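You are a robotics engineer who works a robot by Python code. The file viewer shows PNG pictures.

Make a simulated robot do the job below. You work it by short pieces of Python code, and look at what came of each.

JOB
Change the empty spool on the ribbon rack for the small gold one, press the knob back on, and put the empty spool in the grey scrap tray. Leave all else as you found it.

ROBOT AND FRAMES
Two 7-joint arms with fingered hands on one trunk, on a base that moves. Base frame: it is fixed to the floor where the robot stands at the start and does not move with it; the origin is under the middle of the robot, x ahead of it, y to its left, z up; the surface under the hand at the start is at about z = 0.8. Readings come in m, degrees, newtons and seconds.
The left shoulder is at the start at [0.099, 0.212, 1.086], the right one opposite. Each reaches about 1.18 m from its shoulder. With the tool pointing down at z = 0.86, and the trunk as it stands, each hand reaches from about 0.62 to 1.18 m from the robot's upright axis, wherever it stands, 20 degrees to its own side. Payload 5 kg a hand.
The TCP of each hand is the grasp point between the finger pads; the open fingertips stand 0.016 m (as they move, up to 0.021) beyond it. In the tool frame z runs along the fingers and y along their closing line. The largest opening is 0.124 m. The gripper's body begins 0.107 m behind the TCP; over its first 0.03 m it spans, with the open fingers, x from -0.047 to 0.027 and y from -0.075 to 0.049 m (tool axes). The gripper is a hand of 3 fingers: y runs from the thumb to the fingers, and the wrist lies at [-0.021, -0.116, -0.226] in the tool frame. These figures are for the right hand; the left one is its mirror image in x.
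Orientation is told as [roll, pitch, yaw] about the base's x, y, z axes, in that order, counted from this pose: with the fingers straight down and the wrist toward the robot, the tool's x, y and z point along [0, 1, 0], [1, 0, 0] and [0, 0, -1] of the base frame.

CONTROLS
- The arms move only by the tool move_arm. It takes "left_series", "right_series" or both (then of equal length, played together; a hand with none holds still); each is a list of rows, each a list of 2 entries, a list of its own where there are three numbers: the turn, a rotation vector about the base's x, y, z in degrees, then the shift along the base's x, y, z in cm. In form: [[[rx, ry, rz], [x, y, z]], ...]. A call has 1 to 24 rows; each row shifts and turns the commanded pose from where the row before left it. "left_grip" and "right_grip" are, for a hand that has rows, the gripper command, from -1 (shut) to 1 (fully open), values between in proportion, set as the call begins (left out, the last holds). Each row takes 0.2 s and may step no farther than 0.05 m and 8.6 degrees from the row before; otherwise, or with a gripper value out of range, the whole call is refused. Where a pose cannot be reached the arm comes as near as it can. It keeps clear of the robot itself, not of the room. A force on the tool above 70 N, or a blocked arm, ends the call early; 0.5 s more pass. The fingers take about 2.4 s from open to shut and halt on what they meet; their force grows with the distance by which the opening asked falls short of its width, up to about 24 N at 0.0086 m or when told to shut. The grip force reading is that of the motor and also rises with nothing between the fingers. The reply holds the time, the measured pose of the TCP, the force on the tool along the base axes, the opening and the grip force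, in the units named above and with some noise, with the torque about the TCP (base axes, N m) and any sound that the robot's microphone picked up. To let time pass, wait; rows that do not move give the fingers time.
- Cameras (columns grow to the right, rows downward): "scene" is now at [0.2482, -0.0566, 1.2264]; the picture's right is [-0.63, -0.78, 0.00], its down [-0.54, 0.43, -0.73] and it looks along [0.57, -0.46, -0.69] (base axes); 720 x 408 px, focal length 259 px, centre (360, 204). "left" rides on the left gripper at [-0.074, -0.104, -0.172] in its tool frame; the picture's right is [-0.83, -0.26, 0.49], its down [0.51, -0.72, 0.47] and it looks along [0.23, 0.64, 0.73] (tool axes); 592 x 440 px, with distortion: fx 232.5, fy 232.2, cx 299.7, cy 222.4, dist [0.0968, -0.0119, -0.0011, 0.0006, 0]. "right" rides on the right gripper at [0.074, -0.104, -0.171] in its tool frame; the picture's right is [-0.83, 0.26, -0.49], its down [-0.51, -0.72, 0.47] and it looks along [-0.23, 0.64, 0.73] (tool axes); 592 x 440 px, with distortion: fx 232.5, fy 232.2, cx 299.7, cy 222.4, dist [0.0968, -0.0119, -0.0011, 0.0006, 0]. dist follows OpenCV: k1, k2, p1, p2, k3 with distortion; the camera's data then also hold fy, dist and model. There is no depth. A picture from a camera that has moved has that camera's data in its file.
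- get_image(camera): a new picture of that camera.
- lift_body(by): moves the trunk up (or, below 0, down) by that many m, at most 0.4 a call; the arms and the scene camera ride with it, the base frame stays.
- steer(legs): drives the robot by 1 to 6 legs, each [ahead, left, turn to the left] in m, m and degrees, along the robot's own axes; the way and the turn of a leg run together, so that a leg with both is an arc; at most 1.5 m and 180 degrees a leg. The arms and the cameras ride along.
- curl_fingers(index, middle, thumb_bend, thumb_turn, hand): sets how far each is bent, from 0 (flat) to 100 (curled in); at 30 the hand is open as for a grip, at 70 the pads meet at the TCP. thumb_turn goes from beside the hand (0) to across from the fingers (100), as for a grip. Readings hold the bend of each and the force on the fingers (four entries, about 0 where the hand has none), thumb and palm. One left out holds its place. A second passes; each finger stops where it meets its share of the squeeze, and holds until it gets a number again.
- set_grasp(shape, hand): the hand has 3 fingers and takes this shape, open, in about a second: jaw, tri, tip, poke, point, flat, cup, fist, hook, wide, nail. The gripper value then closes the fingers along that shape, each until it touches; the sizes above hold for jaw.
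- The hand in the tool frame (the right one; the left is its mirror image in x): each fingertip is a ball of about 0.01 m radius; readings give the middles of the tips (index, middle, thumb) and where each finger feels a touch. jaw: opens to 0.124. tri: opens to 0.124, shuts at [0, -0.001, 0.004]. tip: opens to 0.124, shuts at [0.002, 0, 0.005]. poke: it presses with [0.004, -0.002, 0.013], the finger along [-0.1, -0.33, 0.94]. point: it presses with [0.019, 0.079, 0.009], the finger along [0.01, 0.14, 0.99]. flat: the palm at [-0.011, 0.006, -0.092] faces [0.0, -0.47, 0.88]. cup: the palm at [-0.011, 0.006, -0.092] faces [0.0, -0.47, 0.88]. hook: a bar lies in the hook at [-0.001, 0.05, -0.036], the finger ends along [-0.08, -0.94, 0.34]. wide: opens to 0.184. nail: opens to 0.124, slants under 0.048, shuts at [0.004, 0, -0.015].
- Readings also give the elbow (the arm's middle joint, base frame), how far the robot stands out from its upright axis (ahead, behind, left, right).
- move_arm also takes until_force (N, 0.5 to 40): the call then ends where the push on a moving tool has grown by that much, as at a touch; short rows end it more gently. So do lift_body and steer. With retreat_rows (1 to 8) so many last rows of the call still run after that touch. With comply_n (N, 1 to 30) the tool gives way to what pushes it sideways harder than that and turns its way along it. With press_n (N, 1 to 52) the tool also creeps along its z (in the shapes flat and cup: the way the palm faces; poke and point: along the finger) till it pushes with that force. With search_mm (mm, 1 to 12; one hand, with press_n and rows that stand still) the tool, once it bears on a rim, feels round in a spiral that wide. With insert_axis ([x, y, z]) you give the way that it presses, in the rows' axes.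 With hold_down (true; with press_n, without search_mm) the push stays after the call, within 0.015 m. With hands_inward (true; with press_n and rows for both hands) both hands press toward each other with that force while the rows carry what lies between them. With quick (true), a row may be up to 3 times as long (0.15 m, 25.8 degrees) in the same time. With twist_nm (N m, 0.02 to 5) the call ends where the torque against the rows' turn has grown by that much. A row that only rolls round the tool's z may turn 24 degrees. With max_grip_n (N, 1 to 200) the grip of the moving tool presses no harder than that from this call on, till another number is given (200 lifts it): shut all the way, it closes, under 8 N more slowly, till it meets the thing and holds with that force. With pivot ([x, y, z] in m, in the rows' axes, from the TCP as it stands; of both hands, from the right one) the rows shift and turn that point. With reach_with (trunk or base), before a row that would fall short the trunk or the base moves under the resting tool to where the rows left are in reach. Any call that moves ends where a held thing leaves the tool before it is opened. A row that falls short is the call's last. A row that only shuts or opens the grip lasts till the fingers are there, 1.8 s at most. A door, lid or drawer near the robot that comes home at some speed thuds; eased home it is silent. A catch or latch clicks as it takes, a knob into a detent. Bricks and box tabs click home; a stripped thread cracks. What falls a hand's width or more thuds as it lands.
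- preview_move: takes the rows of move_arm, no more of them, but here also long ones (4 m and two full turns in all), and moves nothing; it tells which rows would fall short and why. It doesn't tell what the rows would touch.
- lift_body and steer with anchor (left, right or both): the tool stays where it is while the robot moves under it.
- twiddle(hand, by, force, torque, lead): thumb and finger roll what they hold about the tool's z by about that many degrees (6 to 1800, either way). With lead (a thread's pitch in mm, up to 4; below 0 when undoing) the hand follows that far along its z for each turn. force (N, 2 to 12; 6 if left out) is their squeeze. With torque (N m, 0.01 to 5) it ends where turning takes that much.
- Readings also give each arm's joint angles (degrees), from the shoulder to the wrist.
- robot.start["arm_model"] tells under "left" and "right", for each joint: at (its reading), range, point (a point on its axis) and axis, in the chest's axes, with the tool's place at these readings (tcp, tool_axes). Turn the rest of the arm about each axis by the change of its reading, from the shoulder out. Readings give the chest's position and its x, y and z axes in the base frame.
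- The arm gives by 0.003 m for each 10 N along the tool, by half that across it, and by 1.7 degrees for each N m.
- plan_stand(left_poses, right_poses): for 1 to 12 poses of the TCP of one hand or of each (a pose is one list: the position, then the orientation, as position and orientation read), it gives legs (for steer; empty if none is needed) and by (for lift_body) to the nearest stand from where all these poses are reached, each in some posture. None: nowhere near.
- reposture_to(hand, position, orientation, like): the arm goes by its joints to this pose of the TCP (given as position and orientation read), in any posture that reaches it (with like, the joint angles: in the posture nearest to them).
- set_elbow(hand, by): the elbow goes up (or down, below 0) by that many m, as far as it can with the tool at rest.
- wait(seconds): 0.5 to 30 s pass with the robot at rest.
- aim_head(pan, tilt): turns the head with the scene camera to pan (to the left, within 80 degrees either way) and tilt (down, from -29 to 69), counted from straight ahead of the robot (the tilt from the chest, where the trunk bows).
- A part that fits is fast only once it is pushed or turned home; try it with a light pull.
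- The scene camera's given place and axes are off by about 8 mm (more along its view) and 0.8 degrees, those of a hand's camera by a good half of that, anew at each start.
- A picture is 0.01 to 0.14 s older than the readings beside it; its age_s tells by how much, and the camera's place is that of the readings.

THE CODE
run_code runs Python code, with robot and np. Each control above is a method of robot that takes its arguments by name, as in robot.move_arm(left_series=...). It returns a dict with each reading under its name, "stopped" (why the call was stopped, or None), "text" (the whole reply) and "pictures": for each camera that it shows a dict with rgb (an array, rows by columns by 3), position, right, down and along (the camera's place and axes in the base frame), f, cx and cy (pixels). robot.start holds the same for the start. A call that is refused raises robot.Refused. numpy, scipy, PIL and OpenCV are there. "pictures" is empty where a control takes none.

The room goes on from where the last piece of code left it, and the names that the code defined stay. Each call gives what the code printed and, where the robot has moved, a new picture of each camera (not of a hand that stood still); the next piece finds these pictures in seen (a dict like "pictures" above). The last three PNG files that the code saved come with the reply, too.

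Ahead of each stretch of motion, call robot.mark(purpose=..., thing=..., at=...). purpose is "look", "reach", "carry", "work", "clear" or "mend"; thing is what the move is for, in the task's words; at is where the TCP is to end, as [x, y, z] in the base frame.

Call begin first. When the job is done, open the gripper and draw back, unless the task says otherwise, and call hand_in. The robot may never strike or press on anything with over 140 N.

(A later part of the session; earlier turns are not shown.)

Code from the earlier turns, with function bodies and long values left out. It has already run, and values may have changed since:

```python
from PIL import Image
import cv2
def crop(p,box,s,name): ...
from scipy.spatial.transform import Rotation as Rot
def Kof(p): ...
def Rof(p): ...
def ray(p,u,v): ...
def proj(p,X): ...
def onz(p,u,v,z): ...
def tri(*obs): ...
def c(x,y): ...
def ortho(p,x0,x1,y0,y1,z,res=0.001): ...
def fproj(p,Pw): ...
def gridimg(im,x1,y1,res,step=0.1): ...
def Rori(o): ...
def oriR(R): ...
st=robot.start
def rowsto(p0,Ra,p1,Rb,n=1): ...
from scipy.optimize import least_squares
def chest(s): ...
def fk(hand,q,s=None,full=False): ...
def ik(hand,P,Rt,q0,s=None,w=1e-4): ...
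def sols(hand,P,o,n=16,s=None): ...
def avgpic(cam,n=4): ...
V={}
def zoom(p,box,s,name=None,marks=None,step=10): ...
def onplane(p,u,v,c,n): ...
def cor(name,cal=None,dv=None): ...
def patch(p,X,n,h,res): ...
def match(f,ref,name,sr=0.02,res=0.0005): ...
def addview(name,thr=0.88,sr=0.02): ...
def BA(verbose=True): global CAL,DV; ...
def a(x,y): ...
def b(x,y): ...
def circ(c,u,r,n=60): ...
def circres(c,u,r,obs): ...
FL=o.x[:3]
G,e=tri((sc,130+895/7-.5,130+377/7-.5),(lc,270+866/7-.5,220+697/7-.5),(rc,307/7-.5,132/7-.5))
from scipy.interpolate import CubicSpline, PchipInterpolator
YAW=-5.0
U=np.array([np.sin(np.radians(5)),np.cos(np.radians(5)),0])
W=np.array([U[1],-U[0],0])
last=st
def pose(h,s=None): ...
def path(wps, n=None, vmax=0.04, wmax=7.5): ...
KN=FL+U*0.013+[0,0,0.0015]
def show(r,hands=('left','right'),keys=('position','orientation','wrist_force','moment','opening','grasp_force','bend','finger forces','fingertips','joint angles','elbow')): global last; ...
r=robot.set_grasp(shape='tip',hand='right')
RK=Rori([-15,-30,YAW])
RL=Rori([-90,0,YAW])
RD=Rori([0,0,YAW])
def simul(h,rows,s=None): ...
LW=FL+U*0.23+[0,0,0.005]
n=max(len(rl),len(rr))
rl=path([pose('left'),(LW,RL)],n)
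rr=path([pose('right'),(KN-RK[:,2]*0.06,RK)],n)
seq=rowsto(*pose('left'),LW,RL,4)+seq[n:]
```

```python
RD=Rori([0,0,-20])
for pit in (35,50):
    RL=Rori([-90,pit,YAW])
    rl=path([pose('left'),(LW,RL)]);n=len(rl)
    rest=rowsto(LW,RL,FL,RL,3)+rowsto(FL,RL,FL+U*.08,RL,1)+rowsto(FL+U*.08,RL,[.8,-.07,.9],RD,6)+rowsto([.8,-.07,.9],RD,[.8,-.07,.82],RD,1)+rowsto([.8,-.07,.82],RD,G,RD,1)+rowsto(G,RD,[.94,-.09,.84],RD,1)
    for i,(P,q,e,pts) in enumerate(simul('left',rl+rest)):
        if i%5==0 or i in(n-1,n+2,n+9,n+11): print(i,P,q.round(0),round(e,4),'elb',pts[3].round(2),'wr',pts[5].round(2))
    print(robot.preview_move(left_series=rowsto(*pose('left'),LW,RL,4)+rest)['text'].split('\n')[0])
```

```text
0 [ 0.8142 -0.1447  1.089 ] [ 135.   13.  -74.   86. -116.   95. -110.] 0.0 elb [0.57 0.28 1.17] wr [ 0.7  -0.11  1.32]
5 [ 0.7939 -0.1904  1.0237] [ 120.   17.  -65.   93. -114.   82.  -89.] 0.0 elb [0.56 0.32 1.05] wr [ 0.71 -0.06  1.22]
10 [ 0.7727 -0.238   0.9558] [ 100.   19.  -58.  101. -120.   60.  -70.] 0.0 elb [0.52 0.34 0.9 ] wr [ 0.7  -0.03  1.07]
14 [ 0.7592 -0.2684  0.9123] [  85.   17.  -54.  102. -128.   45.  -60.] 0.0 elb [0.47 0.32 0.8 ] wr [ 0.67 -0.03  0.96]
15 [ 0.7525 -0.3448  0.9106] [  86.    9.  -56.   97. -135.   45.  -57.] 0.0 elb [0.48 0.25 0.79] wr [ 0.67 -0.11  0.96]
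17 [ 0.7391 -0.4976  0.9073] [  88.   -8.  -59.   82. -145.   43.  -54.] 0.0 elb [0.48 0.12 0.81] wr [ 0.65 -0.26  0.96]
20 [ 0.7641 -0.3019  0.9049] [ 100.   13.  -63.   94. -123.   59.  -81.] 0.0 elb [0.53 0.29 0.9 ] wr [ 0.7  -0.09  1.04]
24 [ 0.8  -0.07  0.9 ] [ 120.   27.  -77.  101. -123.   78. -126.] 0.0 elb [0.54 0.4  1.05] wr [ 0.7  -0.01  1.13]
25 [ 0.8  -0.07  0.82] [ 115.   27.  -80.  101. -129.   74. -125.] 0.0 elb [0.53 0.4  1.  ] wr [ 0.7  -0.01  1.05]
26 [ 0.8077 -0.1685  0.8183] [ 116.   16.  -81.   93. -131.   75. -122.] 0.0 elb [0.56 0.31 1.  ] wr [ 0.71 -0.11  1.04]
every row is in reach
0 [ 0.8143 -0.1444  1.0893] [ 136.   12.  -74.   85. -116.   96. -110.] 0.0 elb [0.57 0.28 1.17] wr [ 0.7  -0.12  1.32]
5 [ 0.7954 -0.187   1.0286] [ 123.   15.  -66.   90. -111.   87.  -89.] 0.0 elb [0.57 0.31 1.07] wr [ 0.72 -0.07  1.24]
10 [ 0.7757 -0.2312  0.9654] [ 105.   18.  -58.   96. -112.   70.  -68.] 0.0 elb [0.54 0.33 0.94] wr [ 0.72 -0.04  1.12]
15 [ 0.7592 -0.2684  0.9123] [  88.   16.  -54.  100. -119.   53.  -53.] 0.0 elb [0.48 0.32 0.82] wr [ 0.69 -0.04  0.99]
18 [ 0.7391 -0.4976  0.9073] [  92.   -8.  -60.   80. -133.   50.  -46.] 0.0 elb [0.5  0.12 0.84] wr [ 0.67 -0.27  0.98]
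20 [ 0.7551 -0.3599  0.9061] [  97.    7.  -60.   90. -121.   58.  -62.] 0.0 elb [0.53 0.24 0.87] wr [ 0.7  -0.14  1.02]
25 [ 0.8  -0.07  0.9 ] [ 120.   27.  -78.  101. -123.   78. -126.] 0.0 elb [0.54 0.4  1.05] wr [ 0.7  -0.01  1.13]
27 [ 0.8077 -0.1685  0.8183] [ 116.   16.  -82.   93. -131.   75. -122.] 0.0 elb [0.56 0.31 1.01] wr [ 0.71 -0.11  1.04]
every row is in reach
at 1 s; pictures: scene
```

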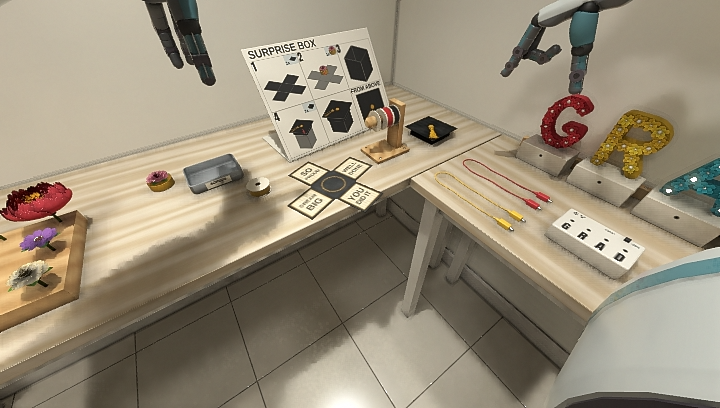

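```python
RL=Rori([-90,45,YAW]);LW=FL+U*0.23+[0,0,0.015]
RP=KN-RK[:,2]*0.055
n=max(len(path([pose('left'),(LW,RL)])),len(path([pose('right'),(RP,RK)])))
rl=path([pose('left'),(LW,RL)],n);rr=path([pose('right'),(RP,RK)],n)
pv=robot.preview_move(left_series=rl,right_series=rr);print(pv['text'].split('\n')[0])
if 'every row is in reach' in pv['text']:
    robot.mark(purpose='reach',thing='knob',at=[float(v) for v in RP])
    r=robot.move_arm(left_series=rl,right_series=rr,left_grip=0.35,right_grip=0.0);show(r)
    print(RP,LW)
```

```text
every row is in reach
t 4.5 stopped: None | chest [0.082, -0.0004, 1.0998]
left {'position': [0.7596, -0.2674, 0.9232], 'orientation': [-89.9, 44.7, -5.0], 'wrist_force': [0.8, -0.3, 0.2], 'moment': [0.01, 0.01, 0.01], 'opening': 0.086, 'grasp_force': 0.1, 'bend': [43.0, 43.0, 42.0, 99.0], 'finger forces': [0.1, 0.0, 0.1, 0.1, 0.0, 0.0], 'fingertips': [[-0.0078, 0.0512, 0.0045], [0.0147, 0.0524, 0.0052], [-0.0004, -0.0525, 0.0043]], 'joint angles': [88.5, 16.8, -54.2, 101.1, -121.9, 50.4, -54.1], 'elbow': [0.4819, 0.3203, 0.8224]}
right {'position': [0.7155, -0.4674, 0.9539], 'orientation': [-15.0, -29.7, -5.2], 'wrist_force': [0.6, -0.1, -0.1], 'moment': [-0.01, 0.01, 0.03], 'opening': 0.0616, 'grasp_force': 0.0, 'bend': [49.0, 93.0, 51.0, 100.0], 'finger forces': [0.0, 0.1, 0.0, 0.0, 0.0, 0.1], 'fingertips': [[-0.0005, 0.0401, 0.0055], [-0.0131, -0.0036, -0.0558], [0.0001, -0.0416, 0.0044]], 'joint angles': [20.8, 131.4, -7.0, 130.1, 13.0, -48.5, 114.4], 'elbow': [0.2138, -0.5698, 1.3814]}
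  + left joints allow a turn about the tool's z of [190.0, -360.0]
  + right joints allow a turn about the tool's z of [100.0, -340.0]
time: 4.5
[ 0.715  -0.4681  0.9548] [ 0.7592 -0.2684  0.9223]
at 5 s; pictures: scene, right, left
```

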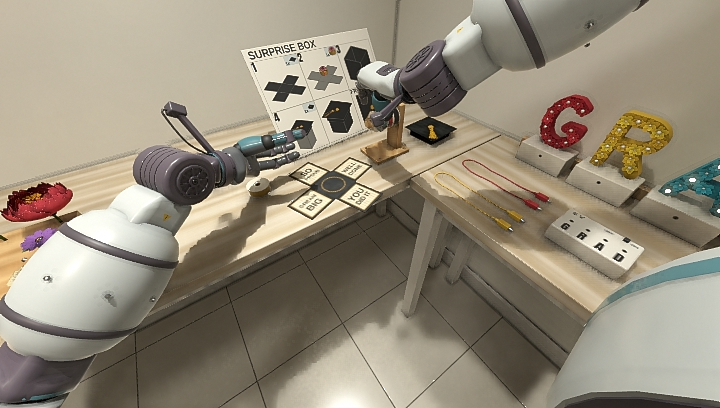

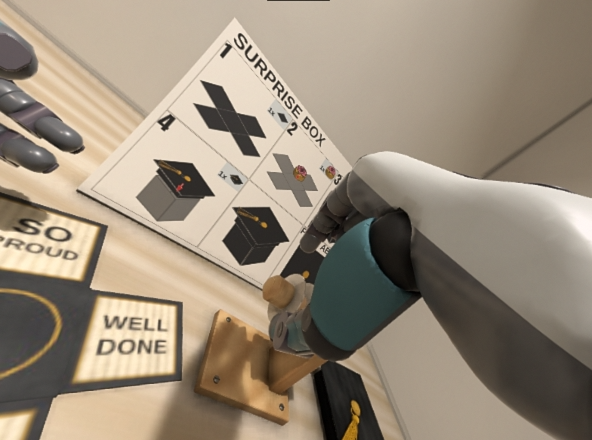

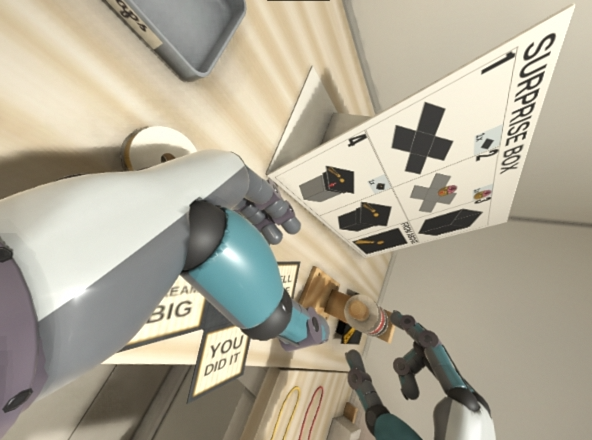

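```python
for cam in('scene','right','left'): V[cam[0]+'1']=avgpic(cam)
for n in('s1','r1','l1'): addview(n,0.92,sr=0.012)
BA()
def knobpts(c,u=None):
    u=U if u is None else u
    return np.vstack([circ(c-u*.0115,u,.015,40),circ(c+u*.005,u,.015,40),circ(c+u*.012,u,.009,30)])
pts=np.vstack([circ(FL,U,.028),knobpts(KN)])
zoom(V['r1'],(245,255,325,335),12,'a.png',fproj(cor('r1'),pts),5)
zoom(V['l1'],(325,280,405,350),12,'b.png',fproj(cor('l1'),pts),5)
```

```text
s1 36 matches
r1 28 matches
l1 34 matches
  l0 27 rms 0.05 max 0.14
  l1 34 rms 0.05 max 0.17
  r0 31 rms 0.06 max 0.18
  r1 28 rms 0.05 max 0.12
  s0 46 rms 0.05 max 0.2
  s1 36 rms 0.04 max 0.13
scene [-1.   1.1 -4.4] [-0.11 -0.31  0.63]
right [ 4.9 -0.6  4.7] [ 0.27 -0.25  0.07]
left [ 0.9  1.9 -6. ] [-0.02 -0.17 -0.04]
card z 0.7997622241573673
at 5 s; pictures: a.png, b.png
```

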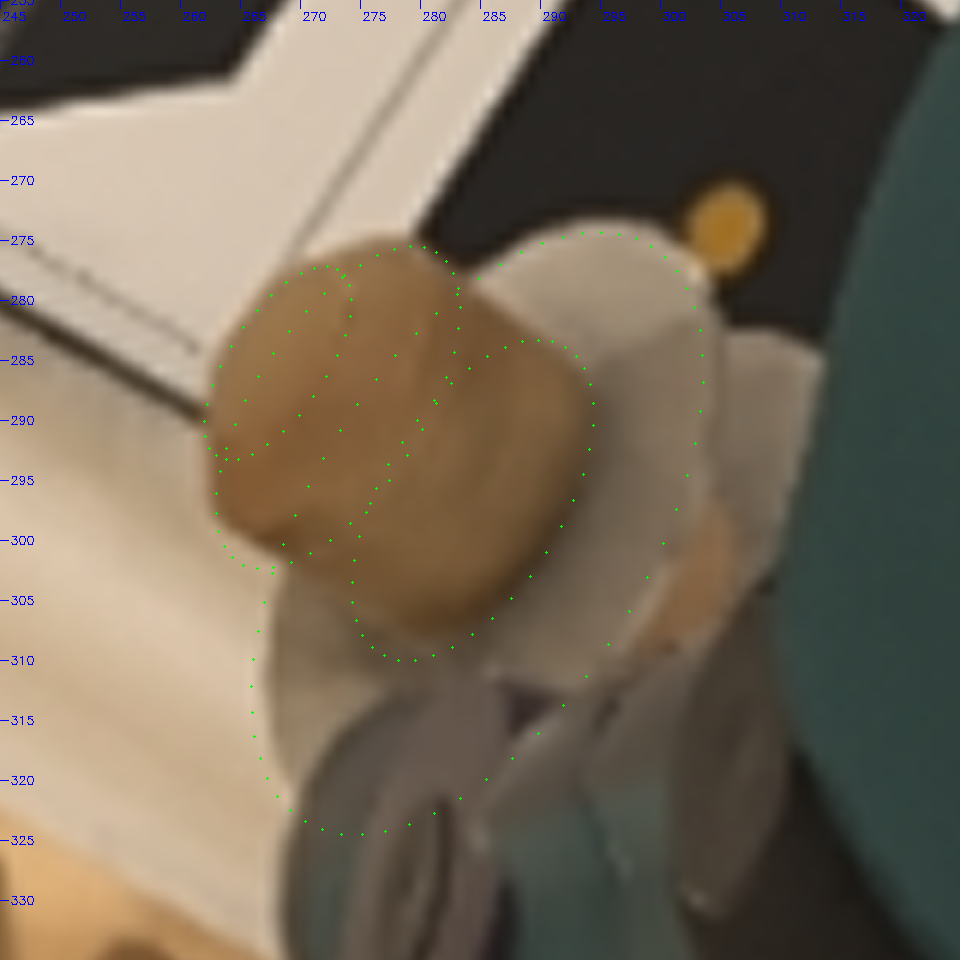

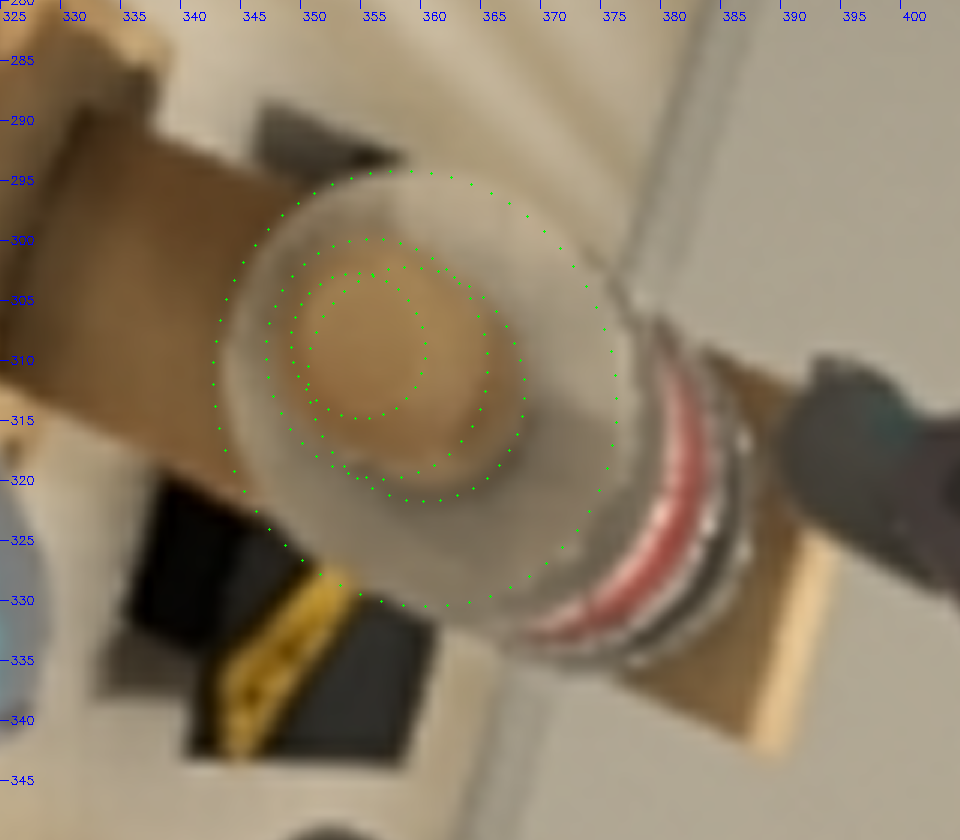

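```python
def mk(name,x0,y0,s): return lambda x,y:(cor(name),x0+x/s,y0+y/s)
a=mk('s0',355,92,14);b=mk('r0',175,92,10);c=mk('r1',245,255,12);d=mk('l1',325,280,12)
obs=[a(250,252),a(300,280),a(337,340),a(355,420),a(350,500),a(300,550),a(250,525),a(200,290),a(181,330),b(425,100),b(380,120),b(330,175),b(290,240),b(263,310),b(265,360),b(295,381),b(340,360),b(450,130),b(445,180),
 c(500,255),c(550,228),c(610,218),c(670,237),c(719,330),c(715,450),c(690,540),c(650,620),c(272,620),c(270,700),c(285,770),
 d(400,168),d(330,190),d(260,255),d(225,350),d(235,450),d(300,550),d(400,608),d(500,188),d(575,250),d(625,340),d(632,430)]
o=least_squares(lambda x:circres(x[:3],U,x[3],obs),np.r_[FL,0.028],x_scale=.001,diff_step=1e-4);print(o.x,o.fun.round(1));FL=o.x[:3]
# knob as a body of revolution: silhouette = hull of rings
def hullres(P3,obs):
    out=[]
    for p,x,y in obs:
        h=cv2.convexHull(fproj(p,P3).astype(np.float32));out.append(cv2.pointPolygonTest(h,(float(x),float(y)),True))
    return np.array(out)
kobs=[c(400,235),c(350,243),c(290,268),c(245,315),c(210,390),c(205,460),c(220,525),c(270,555),c(450,263),c(520,310),c(580,370),c(590,430),c(560,520),c(500,600),c(430,635),
 b(265,86),b(225,100),b(195,140),b(197,190),b(220,222),b(260,252),b(300,102),b(335,130),a(135,420),a(150,370),a(185,340),a(240,326),a(150,470),a(195,497),a(295,390),
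 d(370,228),d(300,270),d(275,340),d(295,420),d(350,470),d(440,488),d(520,400),d(500,300),d(440,245)]
def kmodel(x): c0=x[:3];return np.vstack([circ(c0,U,x[3],90),circ(c0+U*x[4],U,x[3],90),circ(c0+U*(x[4]+x[5]*.6),U,(x[3]*.62+x[6]*.38),90),circ(c0+U*(x[4]+x[5]),U,x[6],90)])
x0=np.r_[FL+U*.003,.014,.016,.007,.009]
o=least_squares(lambda x:np.r_[hullres(kmodel(x),kobs),(x-x0)/.01],x0,x_scale=.001,diff_step=None,jac='3-point' if False else (lambda x:np.array([(np.r_[hullres(kmodel(x+e),kobs),(x+e-x0)/.01]-np.r_[hullres(kmodel(x-e),kobs),(x-e-x0)/.01])/2e-4 for e in np.eye(7)*1e-4]).T))
KX=o.x;print(KX,o.fun.round(1));dd=KX[:3]-FL;print('knob base rel flange (W,U,z)',dd@W,dd@U,dd[2])
e=mk('r1',0,0,1)
for n,ob in dict(s1=(a(350,917),b(146,690)),s2=(a(149,770),b(351,531)),s3=(a(688,776),b(547,966))).items():
    X,er=tri(*ob);print(n,X,np.array(er),fproj(cor('r1'),X))
G,er=tri((cor('s0'),130+895/7-.5,130+377/7-.5),(cor('l0'),270+866/7-.5,220+697/7-.5),(cor('r0'),307/7-.5,132/7-.5));print('gold',G,np.array(er))
zoom(V['r1'],(190,300,300,430),8,'a.png')
```

```text
[ 0.7398 -0.4988  0.9087  0.0284] [ 0.1  0.2  0.1 -0.2 -0.2 -0.1 -0.1 -0.2  0.4  0.2  0.2  0.3  0.2 -0.1  0.1 -0.1 -0.2  0.3  0.4  0.7  0.7  0.2 -0.3 -0.4  0.   0.4  0.5  0.2 -0.2 -0.1  0.
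 -0.1 -0.2 -0.   0.1 -0.1  0.2 -0.  -0.3 -0.  -0.1]
[ 0.7405 -0.4966  0.909   0.0143  0.0176  0.0079  0.0066] [-0.3  0.2 -0.1  0.3  0.   0.1 -0.5  0.2  0.2 -0.1  0.4 -0.1 -0.2 -0.2  0.3 -0.1 -0.2 -0.4 -0.   0.7  0.9  0.8  0.9  0.3  0.2 -0.5 -0.3  0.3  0.4  0.2 -0.5
  0.1  0.1 -0.4 -0.9 -0.1  0.3 -0.5 -0.9  0.  -0.1  0.   0.   0.2  0.1 -0.2]
knob base rel flange (W,U,z) 0.0005278533082805274 0.002275650133473352 0.00036445913851057554
s1 [ 0.7044 -0.4931  0.8118] [0.0001 0.0001] [[216.8371 379.3244]]
s2 [ 0.7756 -0.4988  0.8113] [0.0001 0.0001] [[228.422 318.668]]
s3 [ 0.6967 -0.585   0.8121] [0.0007 0.0007] [[282.1901 407.0642]]
gold [ 0.8073 -0.1689  0.8201] [0.0003 0.0005 0.0003]
at 5 s; pictures: a.png
```

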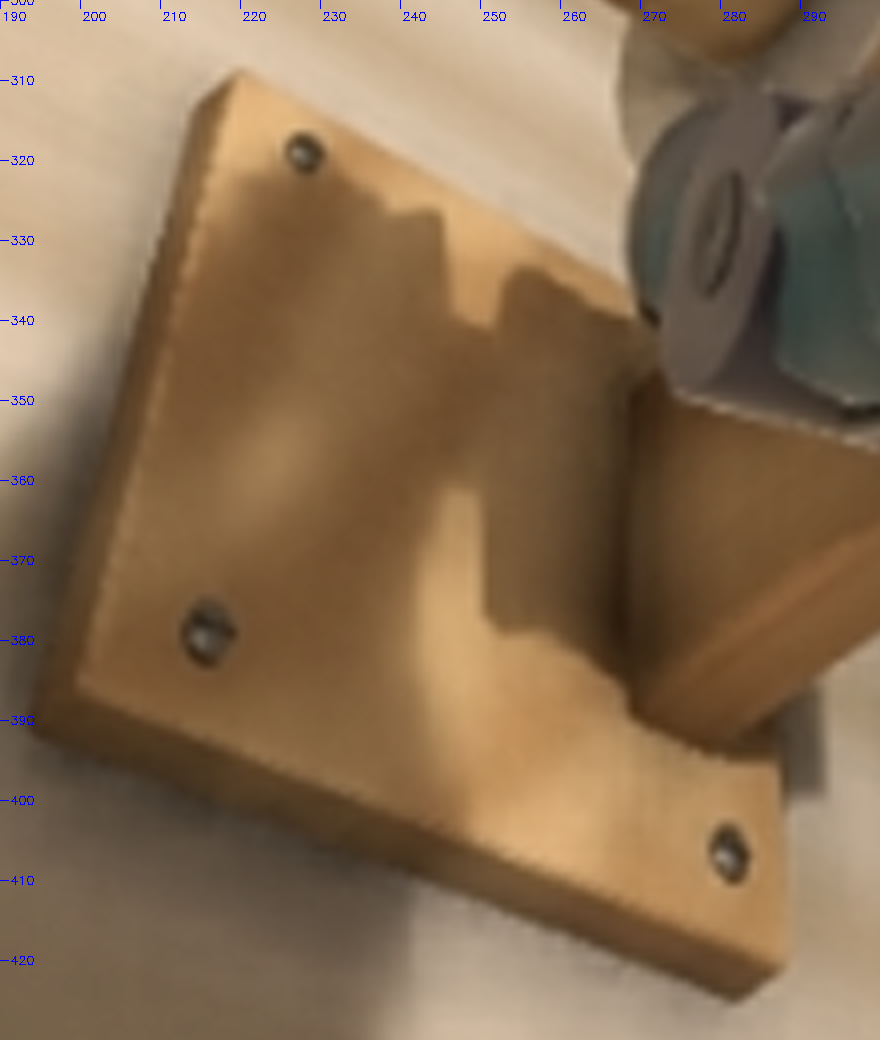

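```python
q1,q2,q3=[onz(cor('r1'),u,v,0.811) for u,v in((216,379),(228.1,319.1),(281.2,406.8))]
print(q1,q2,q3,np.degrees(np.arctan2((q1-q3)[0],(q1-q3)[1])),np.degrees(np.arctan2(-(q2-q1)[1],(q2-q1)[0])))
KG=KX[:3]+U*0.0108
RG=KG-RK[:,2]*0.0045
rows=path([pose('right'),(RG,RK)],5)
robot.mark(purpose='reach',thing='knob',at=[float(v) for v in RG])
r=robot.move_arm(right_series=rows);show(r,('right',));print(RG)
if r['stopped'] is None and np.linalg.norm(r['right_wrist_force'])<3:
    r=robot.move_arm(right_series=[[[0,0,0],[0,0,0]]],right_grip=-1);show(r,('right',))
```

```text
[ 0.705  -0.4926  0.811 ] [ 0.7751 -0.4986  0.811 ] [ 0.6973 -0.5846  0.811 ] 4.748609844011493 4.829070149574783
t 6.0 stopped: None | chest [0.082, -0.0003, 1.0995]
right {'position': [0.7377, -0.4843, 0.9126], 'orientation': [-14.7, -30.2, -4.9], 'wrist_force': [0.6, -0.6, 0.6], 'moment': [-0.02, -0.03, 0.02], 'opening': 0.0616, 'grasp_force': 0.0, 'bend': [49.0, 93.0, 51.0, 100.0], 'finger forces': [0.0, 0.0, 0.1, 0.0, 0.0, 0.1], 'fingertips': [[-0.0005, 0.0401, 0.0055], [-0.0131, -0.0036, -0.0558], [0.0001, -0.0416, 0.0044]], 'joint angles': [14.0, 127.8, -4.7, 125.8, 7.3, -48.8, 115.8], 'elbow': [0.2396, -0.5911, 1.3439]}
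  + right joints allow a turn about the tool's z of [100.0, -340.0]
time: 6.0
[ 0.7394 -0.4845  0.9128]
t 8.5 stopped: None | chest [0.0825, -0.0003, 1.0994]
right {'position': [0.7384, -0.484, 0.9127], 'orientation': [-14.7, -30.1, -5.0], 'wrist_force': [1.5, -1.0, 0.1], 'moment': [0.01, 0.01, -0.09], 'opening': 0.0231, 'grasp_force': 23.8, 'bend': [62.0, 97.0, 63.0, 100.0], 'finger forces': [21.3, 0.0, 0.0, 0.0, 20.2, 0.0], 'fingertips': [[0.0024, 0.022, 0.0052], [-0.013, -0.0054, -0.0637], [0.0, -0.0196, 0.0032]], 'joint angles': [13.9, 127.8, -4.6, 125.8, 7.4, -48.9, 115.8], 'elbow': [0.2429, -0.5922, 1.3435]}
  + left_mean force [0.22, 0.16, 0.01]
  + right_mean force [0.5, -0.3, 0.23]
  + right_touch [[0.002, 0.0158, 0.0037], None, [-0.0004, -0.0116, 0.0044]]
  + right joints allow a turn about the tool's z of [100.0, -340.0]
time: 8.5
at 8 s; pictures: scene, right
```

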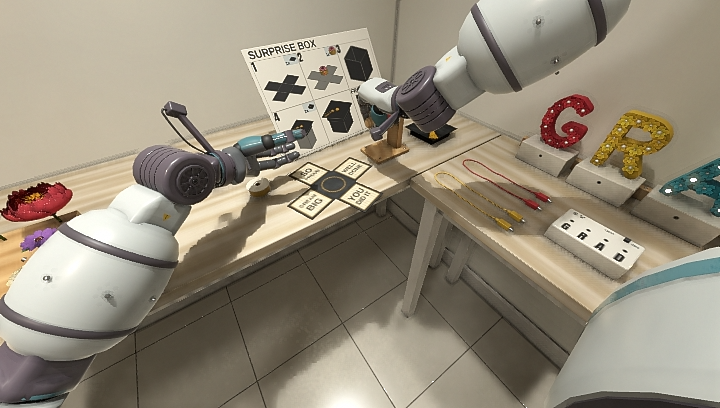

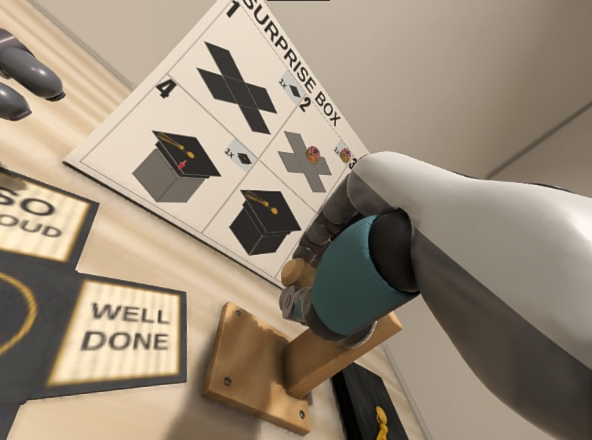

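```python
V['r2']=avgpic('right');V['l2']=avgpic('left');Kseat=pose('right');seatread=last
U=np.array([np.sin(np.radians(4.8)),np.cos(np.radians(4.8)),0]);W=np.array([U[1],-U[0],0])
def line(v,steps): return [[[0,0,0],[float(x) for x in np.array(v)*s*100]] for s in steps]
robot.mark(purpose='work',thing='knob',at=[float(v) for v in Kseat[0]+U*0.036])
r=robot.move_arm(right_series=line(U,[.002,.003,.003,.003,.003,.004,.004,.005,.005,.004]));show(r,('right',));print(r['text'][-300:])
V['r3']=avgpic('right');V['l3']=avgpic('left')
Image.fromarray(np.hstack([zoom(V['r2'],(265,245,325,330),9),zoom(V['r3'],(265,245,325,330),9)])).save('a.png')
Image.fromarray(np.hstack([zoom(V['l2'],(320,275,400,355),7),zoom(V['l3'],(320,275,400,355),7)])).save('b.png')
```

```text
t 11.0 stopped: None | chest [0.082, -0.0001, 1.1]
right {'position': [0.7416, -0.4473, 0.9136], 'orientation': [-14.7, -30.2, -4.9], 'wrist_force': [0.6, 0.1, -0.8], 'moment': [0.0, 0.03, -0.01], 'opening': 0.0221, 'grasp_force': 24.0, 'bend': [63.0, 100.0, 64.0, 100.0], 'finger forces': [21.8, 0.1, 0.1, 0.0, 21.7, 0.1], 'fingertips': [[0.0029, 0.021, 0.0046], [-0.0129, -0.002, -0.0708], [0.0, -0.0196, 0.0032]], 'joint angles': [10.1, 130.2, 0.2, 127.5, 9.9, -52.8, 116.5], 'elbow': [0.2676, -0.5764, 1.3493]}
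  + right_touch [[0.0038, 0.0148, 0.0043], None, [0.0013, -0.013, 0.0051]]
  + right joints allow a turn about the tool's z of [100.0, -340.0]
  + heard pop
time: 11.0
100.0, -340.0]
trunk travel left (down, up): [-0.275, 0.288]
robot x, y, heading: [-0.0003, -0.0041, 0.0]
stands out: [0.829, 0.297, 0.407, 0.673]
chest position: [0.082, -0.0001, 1.1]
chest axes: [[0.8082, 0.0, -0.589], [0.0, 1.0, 0.0], [0.589, 0.0, 0.8082]]
head pan, tilt: [-38.8, 43.4]
heard: pop
at 11 s; pictures: scene, right, a.png, b.png
```

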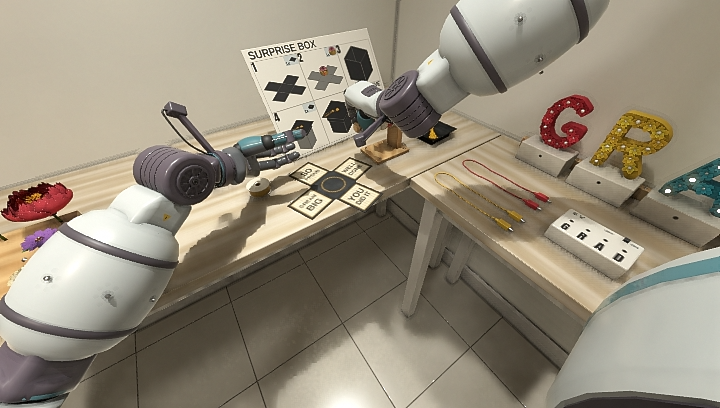

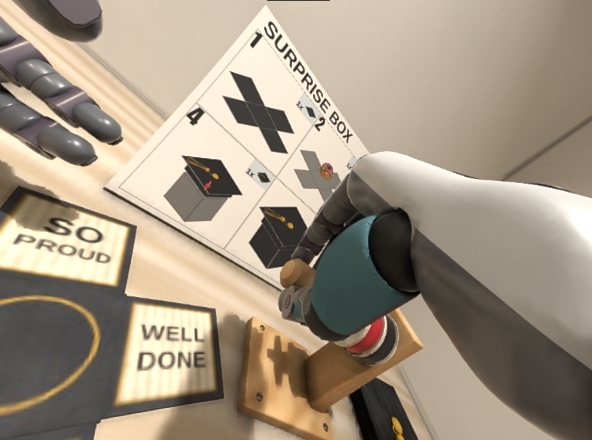

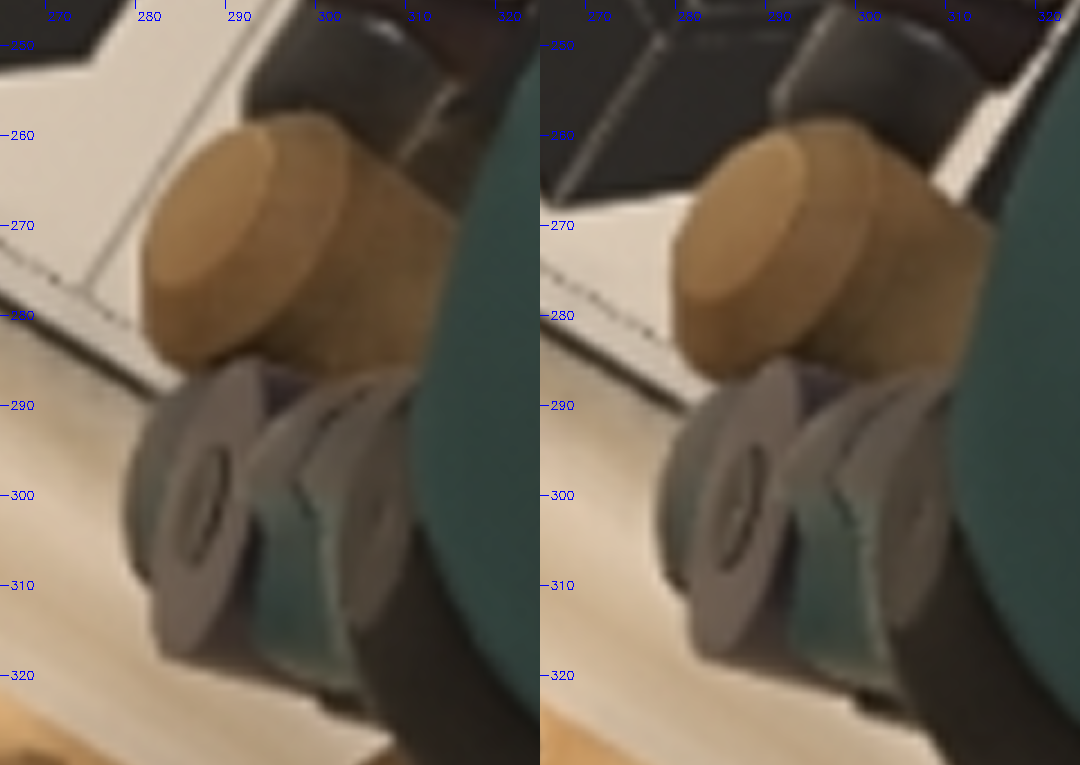

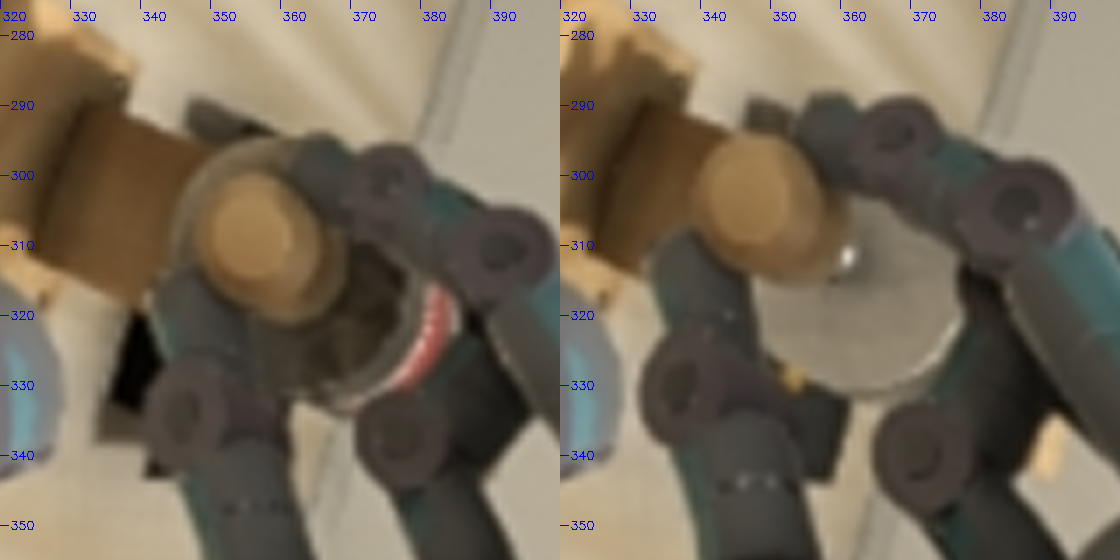

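```python
Kout=pose('right')
for n in('r2','r3'): addview(n,0.93,sr=0.006)
BA()
pts=np.vstack([circ(FL,U,.0282)]);pts2=np.vstack([circ(FL-U*k,U,.0282) for k in(0,.0205,.0415)])
zoom(V['l3'],(325,280,405,350),10,'a.png',fproj(cor('l3'),pts),5)
zoom(V['r3'],(300,300,420,400),8,'b.png',fproj(cor('r3'),pts2),5)
RPARK=np.array([0.62,-0.59,1.0])
LG=FL+U*0.0003-RL[:,0]*0.0033
n=11
rr=path([Kout,(np.array([0.685,-0.465,0.965]),RK),(RPARK,RK)],9)+line(U,[0,0])
rl=line(U,[0,0])+path([pose('left'),(LG+U*0.08,RL),(LG+U*0.035,RL)],9)
print(robot.preview_move(left_series=rl,right_series=rr)['text'])
print(np.array(rr)[:,1].round(1))
```

```text
r2 24 matches
r3 25 matches
  l0 27 rms 0.06 max 0.19
  l1 34 rms 0.05 max 0.23
  r0 31 rms 0.06 max 0.16
  r1 28 rms 0.06 max 0.14
  r2 24 rms 0.06 max 0.16
  r3 25 rms 0.04 max 0.12
  s0 46 rms 0.05 max 0.22
  s1 36 rms 0.04 max 0.12
scene [-1.2  0.4 -3.8] [-0.14 -0.31  0.61]
right [ 5.5 -1.8  5.4] [ 0.24 -0.36 -0.  ]
left [ 1.1  2.6 -6. ] [-0.02 -0.17 -0.05]
card z 0.8006621060531776
every row is in reach
left fingertips at the last pose, as now bent (base frame): [[0.786, -0.473, 0.88], [0.77, -0.472, 0.864], [0.707, -0.465, 0.949]]
right fingertips at the last pose, as now bent (base frame): [[0.641, -0.591, 1.005], [0.583, -0.581, 1.061], [0.604, -0.59, 0.987]]
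[[-1.  -0.1  1. ]
 [-1.9 -0.4  1.8]
 [-2.1 -0.9  1.8]
 [-1.7 -1.2  1.2]
 [-1.6 -1.8  1. ]
 [-1.4 -2.5  0.9]
 [-1.3 -3.1  0.6]
 [-0.8 -2.8  0.3]
 [-0.4 -1.5  0. ]
 [ 0.   0.   0. ]
 [ 0.   0.   0. ]]
at 11 s; pictures: scene, a.png, b.png
```

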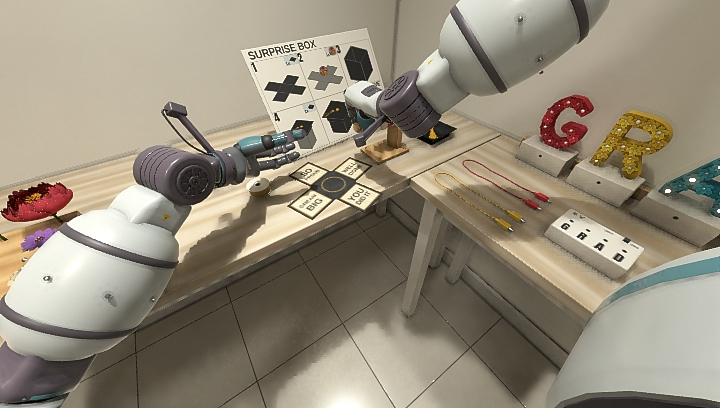

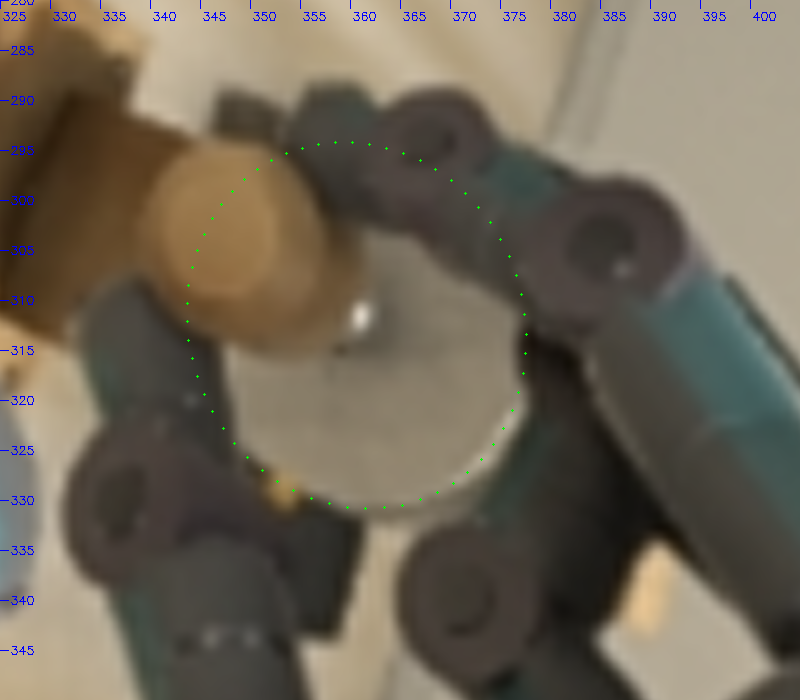

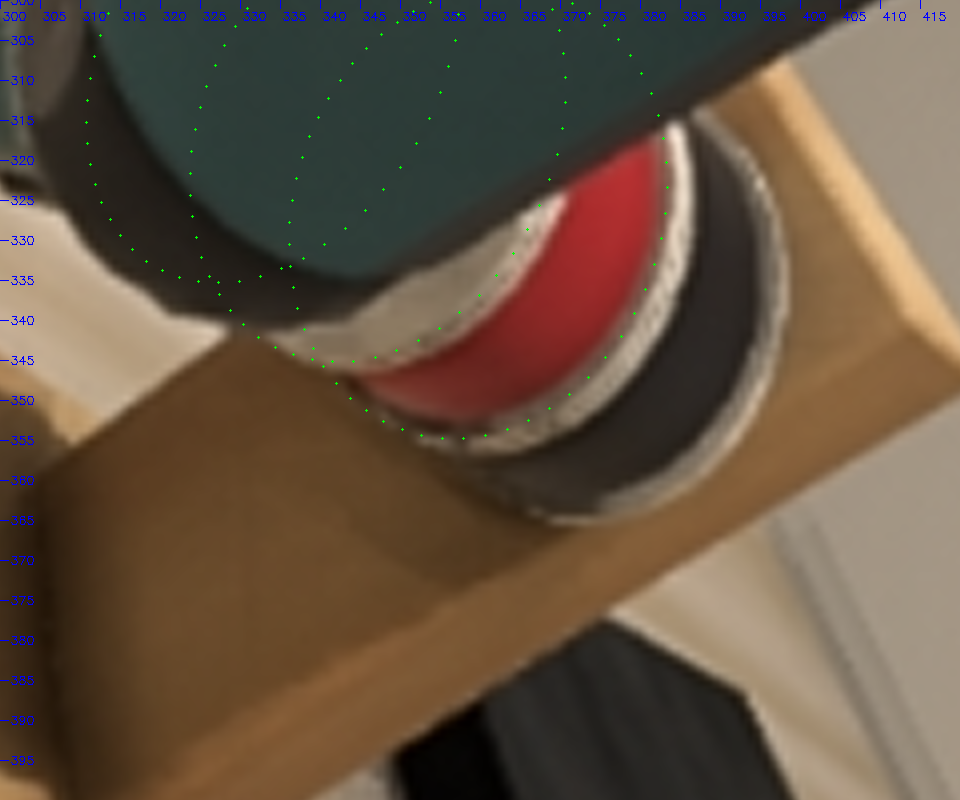

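```python
rr=path([Kout,(np.array([0.685,-0.46,0.965]),RK),(RPARK,RK)],9)+line(U,[0,0])
robot.mark(purpose='reach',thing='empty spool',at=[float(v) for v in LG+U*0.035])
r=robot.move_arm(left_series=rl,right_series=rr);show(r)
for cam in('scene','right','left'): V[cam[0]+'4']=avgpic(cam)
for n in('s4','r4','l4'): addview(n,0.93,sr=0.006)
BA()
pts=np.vstack([circ(FL,U,.0282)])
for n,f in(('r4','a.png'),('l4','b.png')):
    u,v=fproj(cor(n),FL)[0].astype(int);zoom(V[n],(u-45,v-45,u+45,v+45),11,f,fproj(cor(n),pts),5)
```

```text
t 13.7 stopped: None | chest [0.0831, -0.0004, 1.0986]
left {'position': [0.7463, -0.4643, 0.9126], 'orientation': [-90.4, 45.2, -5.1], 'wrist_force': [-0.7, 0.1, 0.2], 'moment': [-0.03, 0.01, -0.03], 'opening': 0.086, 'grasp_force': 0.0, 'bend': [43.0, 43.0, 42.0, 99.0], 'finger forces': [0.0, 0.0, 0.0, 0.0, 0.1, 0.1], 'fingertips': [[-0.0078, 0.0512, 0.0045], [0.0147, 0.0524, 0.0052], [-0.0004, -0.0525, 0.0043]], 'joint angles': [93.6, -2.4, -62.8, 84.5, -133.8, 45.8, -44.9], 'elbow': [0.5087, 0.158, 0.844]}
right {'position': [0.6201, -0.5913, 0.9974], 'orientation': [-15.3, -30.0, -5.1], 'wrist_force': [0.5, -0.7, 0.4], 'moment': [0.03, -0.05, -0.01], 'opening': 0.0221, 'grasp_force': 23.6, 'bend': [63.0, 100.0, 64.0, 100.0], 'finger forces': [21.6, 0.1, 0.1, 0.0, 21.4, 0.0], 'fingertips': [[0.0029, 0.021, 0.0046], [-0.0129, -0.002, -0.0708], [0.0, -0.0196, 0.0032]], 'joint angles': [50.5, 132.0, -37.0, 130.6, 3.8, -30.9, 112.6], 'elbow': [0.0529, -0.5795, 1.3881]}
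  + right_touch [[0.0036, 0.0155, 0.0047], None, [0.0005, -0.0129, 0.0057]]
  + left joints allow a turn about the tool's z of [180.0, -130.0]
  + right joints allow a turn about the tool's z of [120.0, -330.0]
time: 13.7
s4 26 matches
r4 23 matches
l4 18 matches
  l0 27 rms 0.07 max 0.21
  l1 34 rms 0.06 max 0.23
  l4 18 rms 0.06 max 0.14
  r0 31 rms 0.07 max 0.16
  r1 28 rms 0.06 max 0.15
  r2 24 rms 0.06 max 0.14
  r3 25 rms 0.05 max 0.12
  r4 23 rms 0.05 max 0.11
  s0 46 rms 0.05 max 0.21
  s1 36 rms 0.04 max 0.11
  s4 26 rms 0.04 max 0.21
scene [-1.4  0.2 -3.6] [-0.1  -0.27  0.55]
right [ 5.8 -2.2  5.4] [ 0.26 -0.32 -0.08]
left [ 0.8  2.4 -5.8] [-0.03 -0.1  -0.1 ]
card z 0.801181340281875
at 14 s; pictures: scene, right, left, a.png, b.png
```

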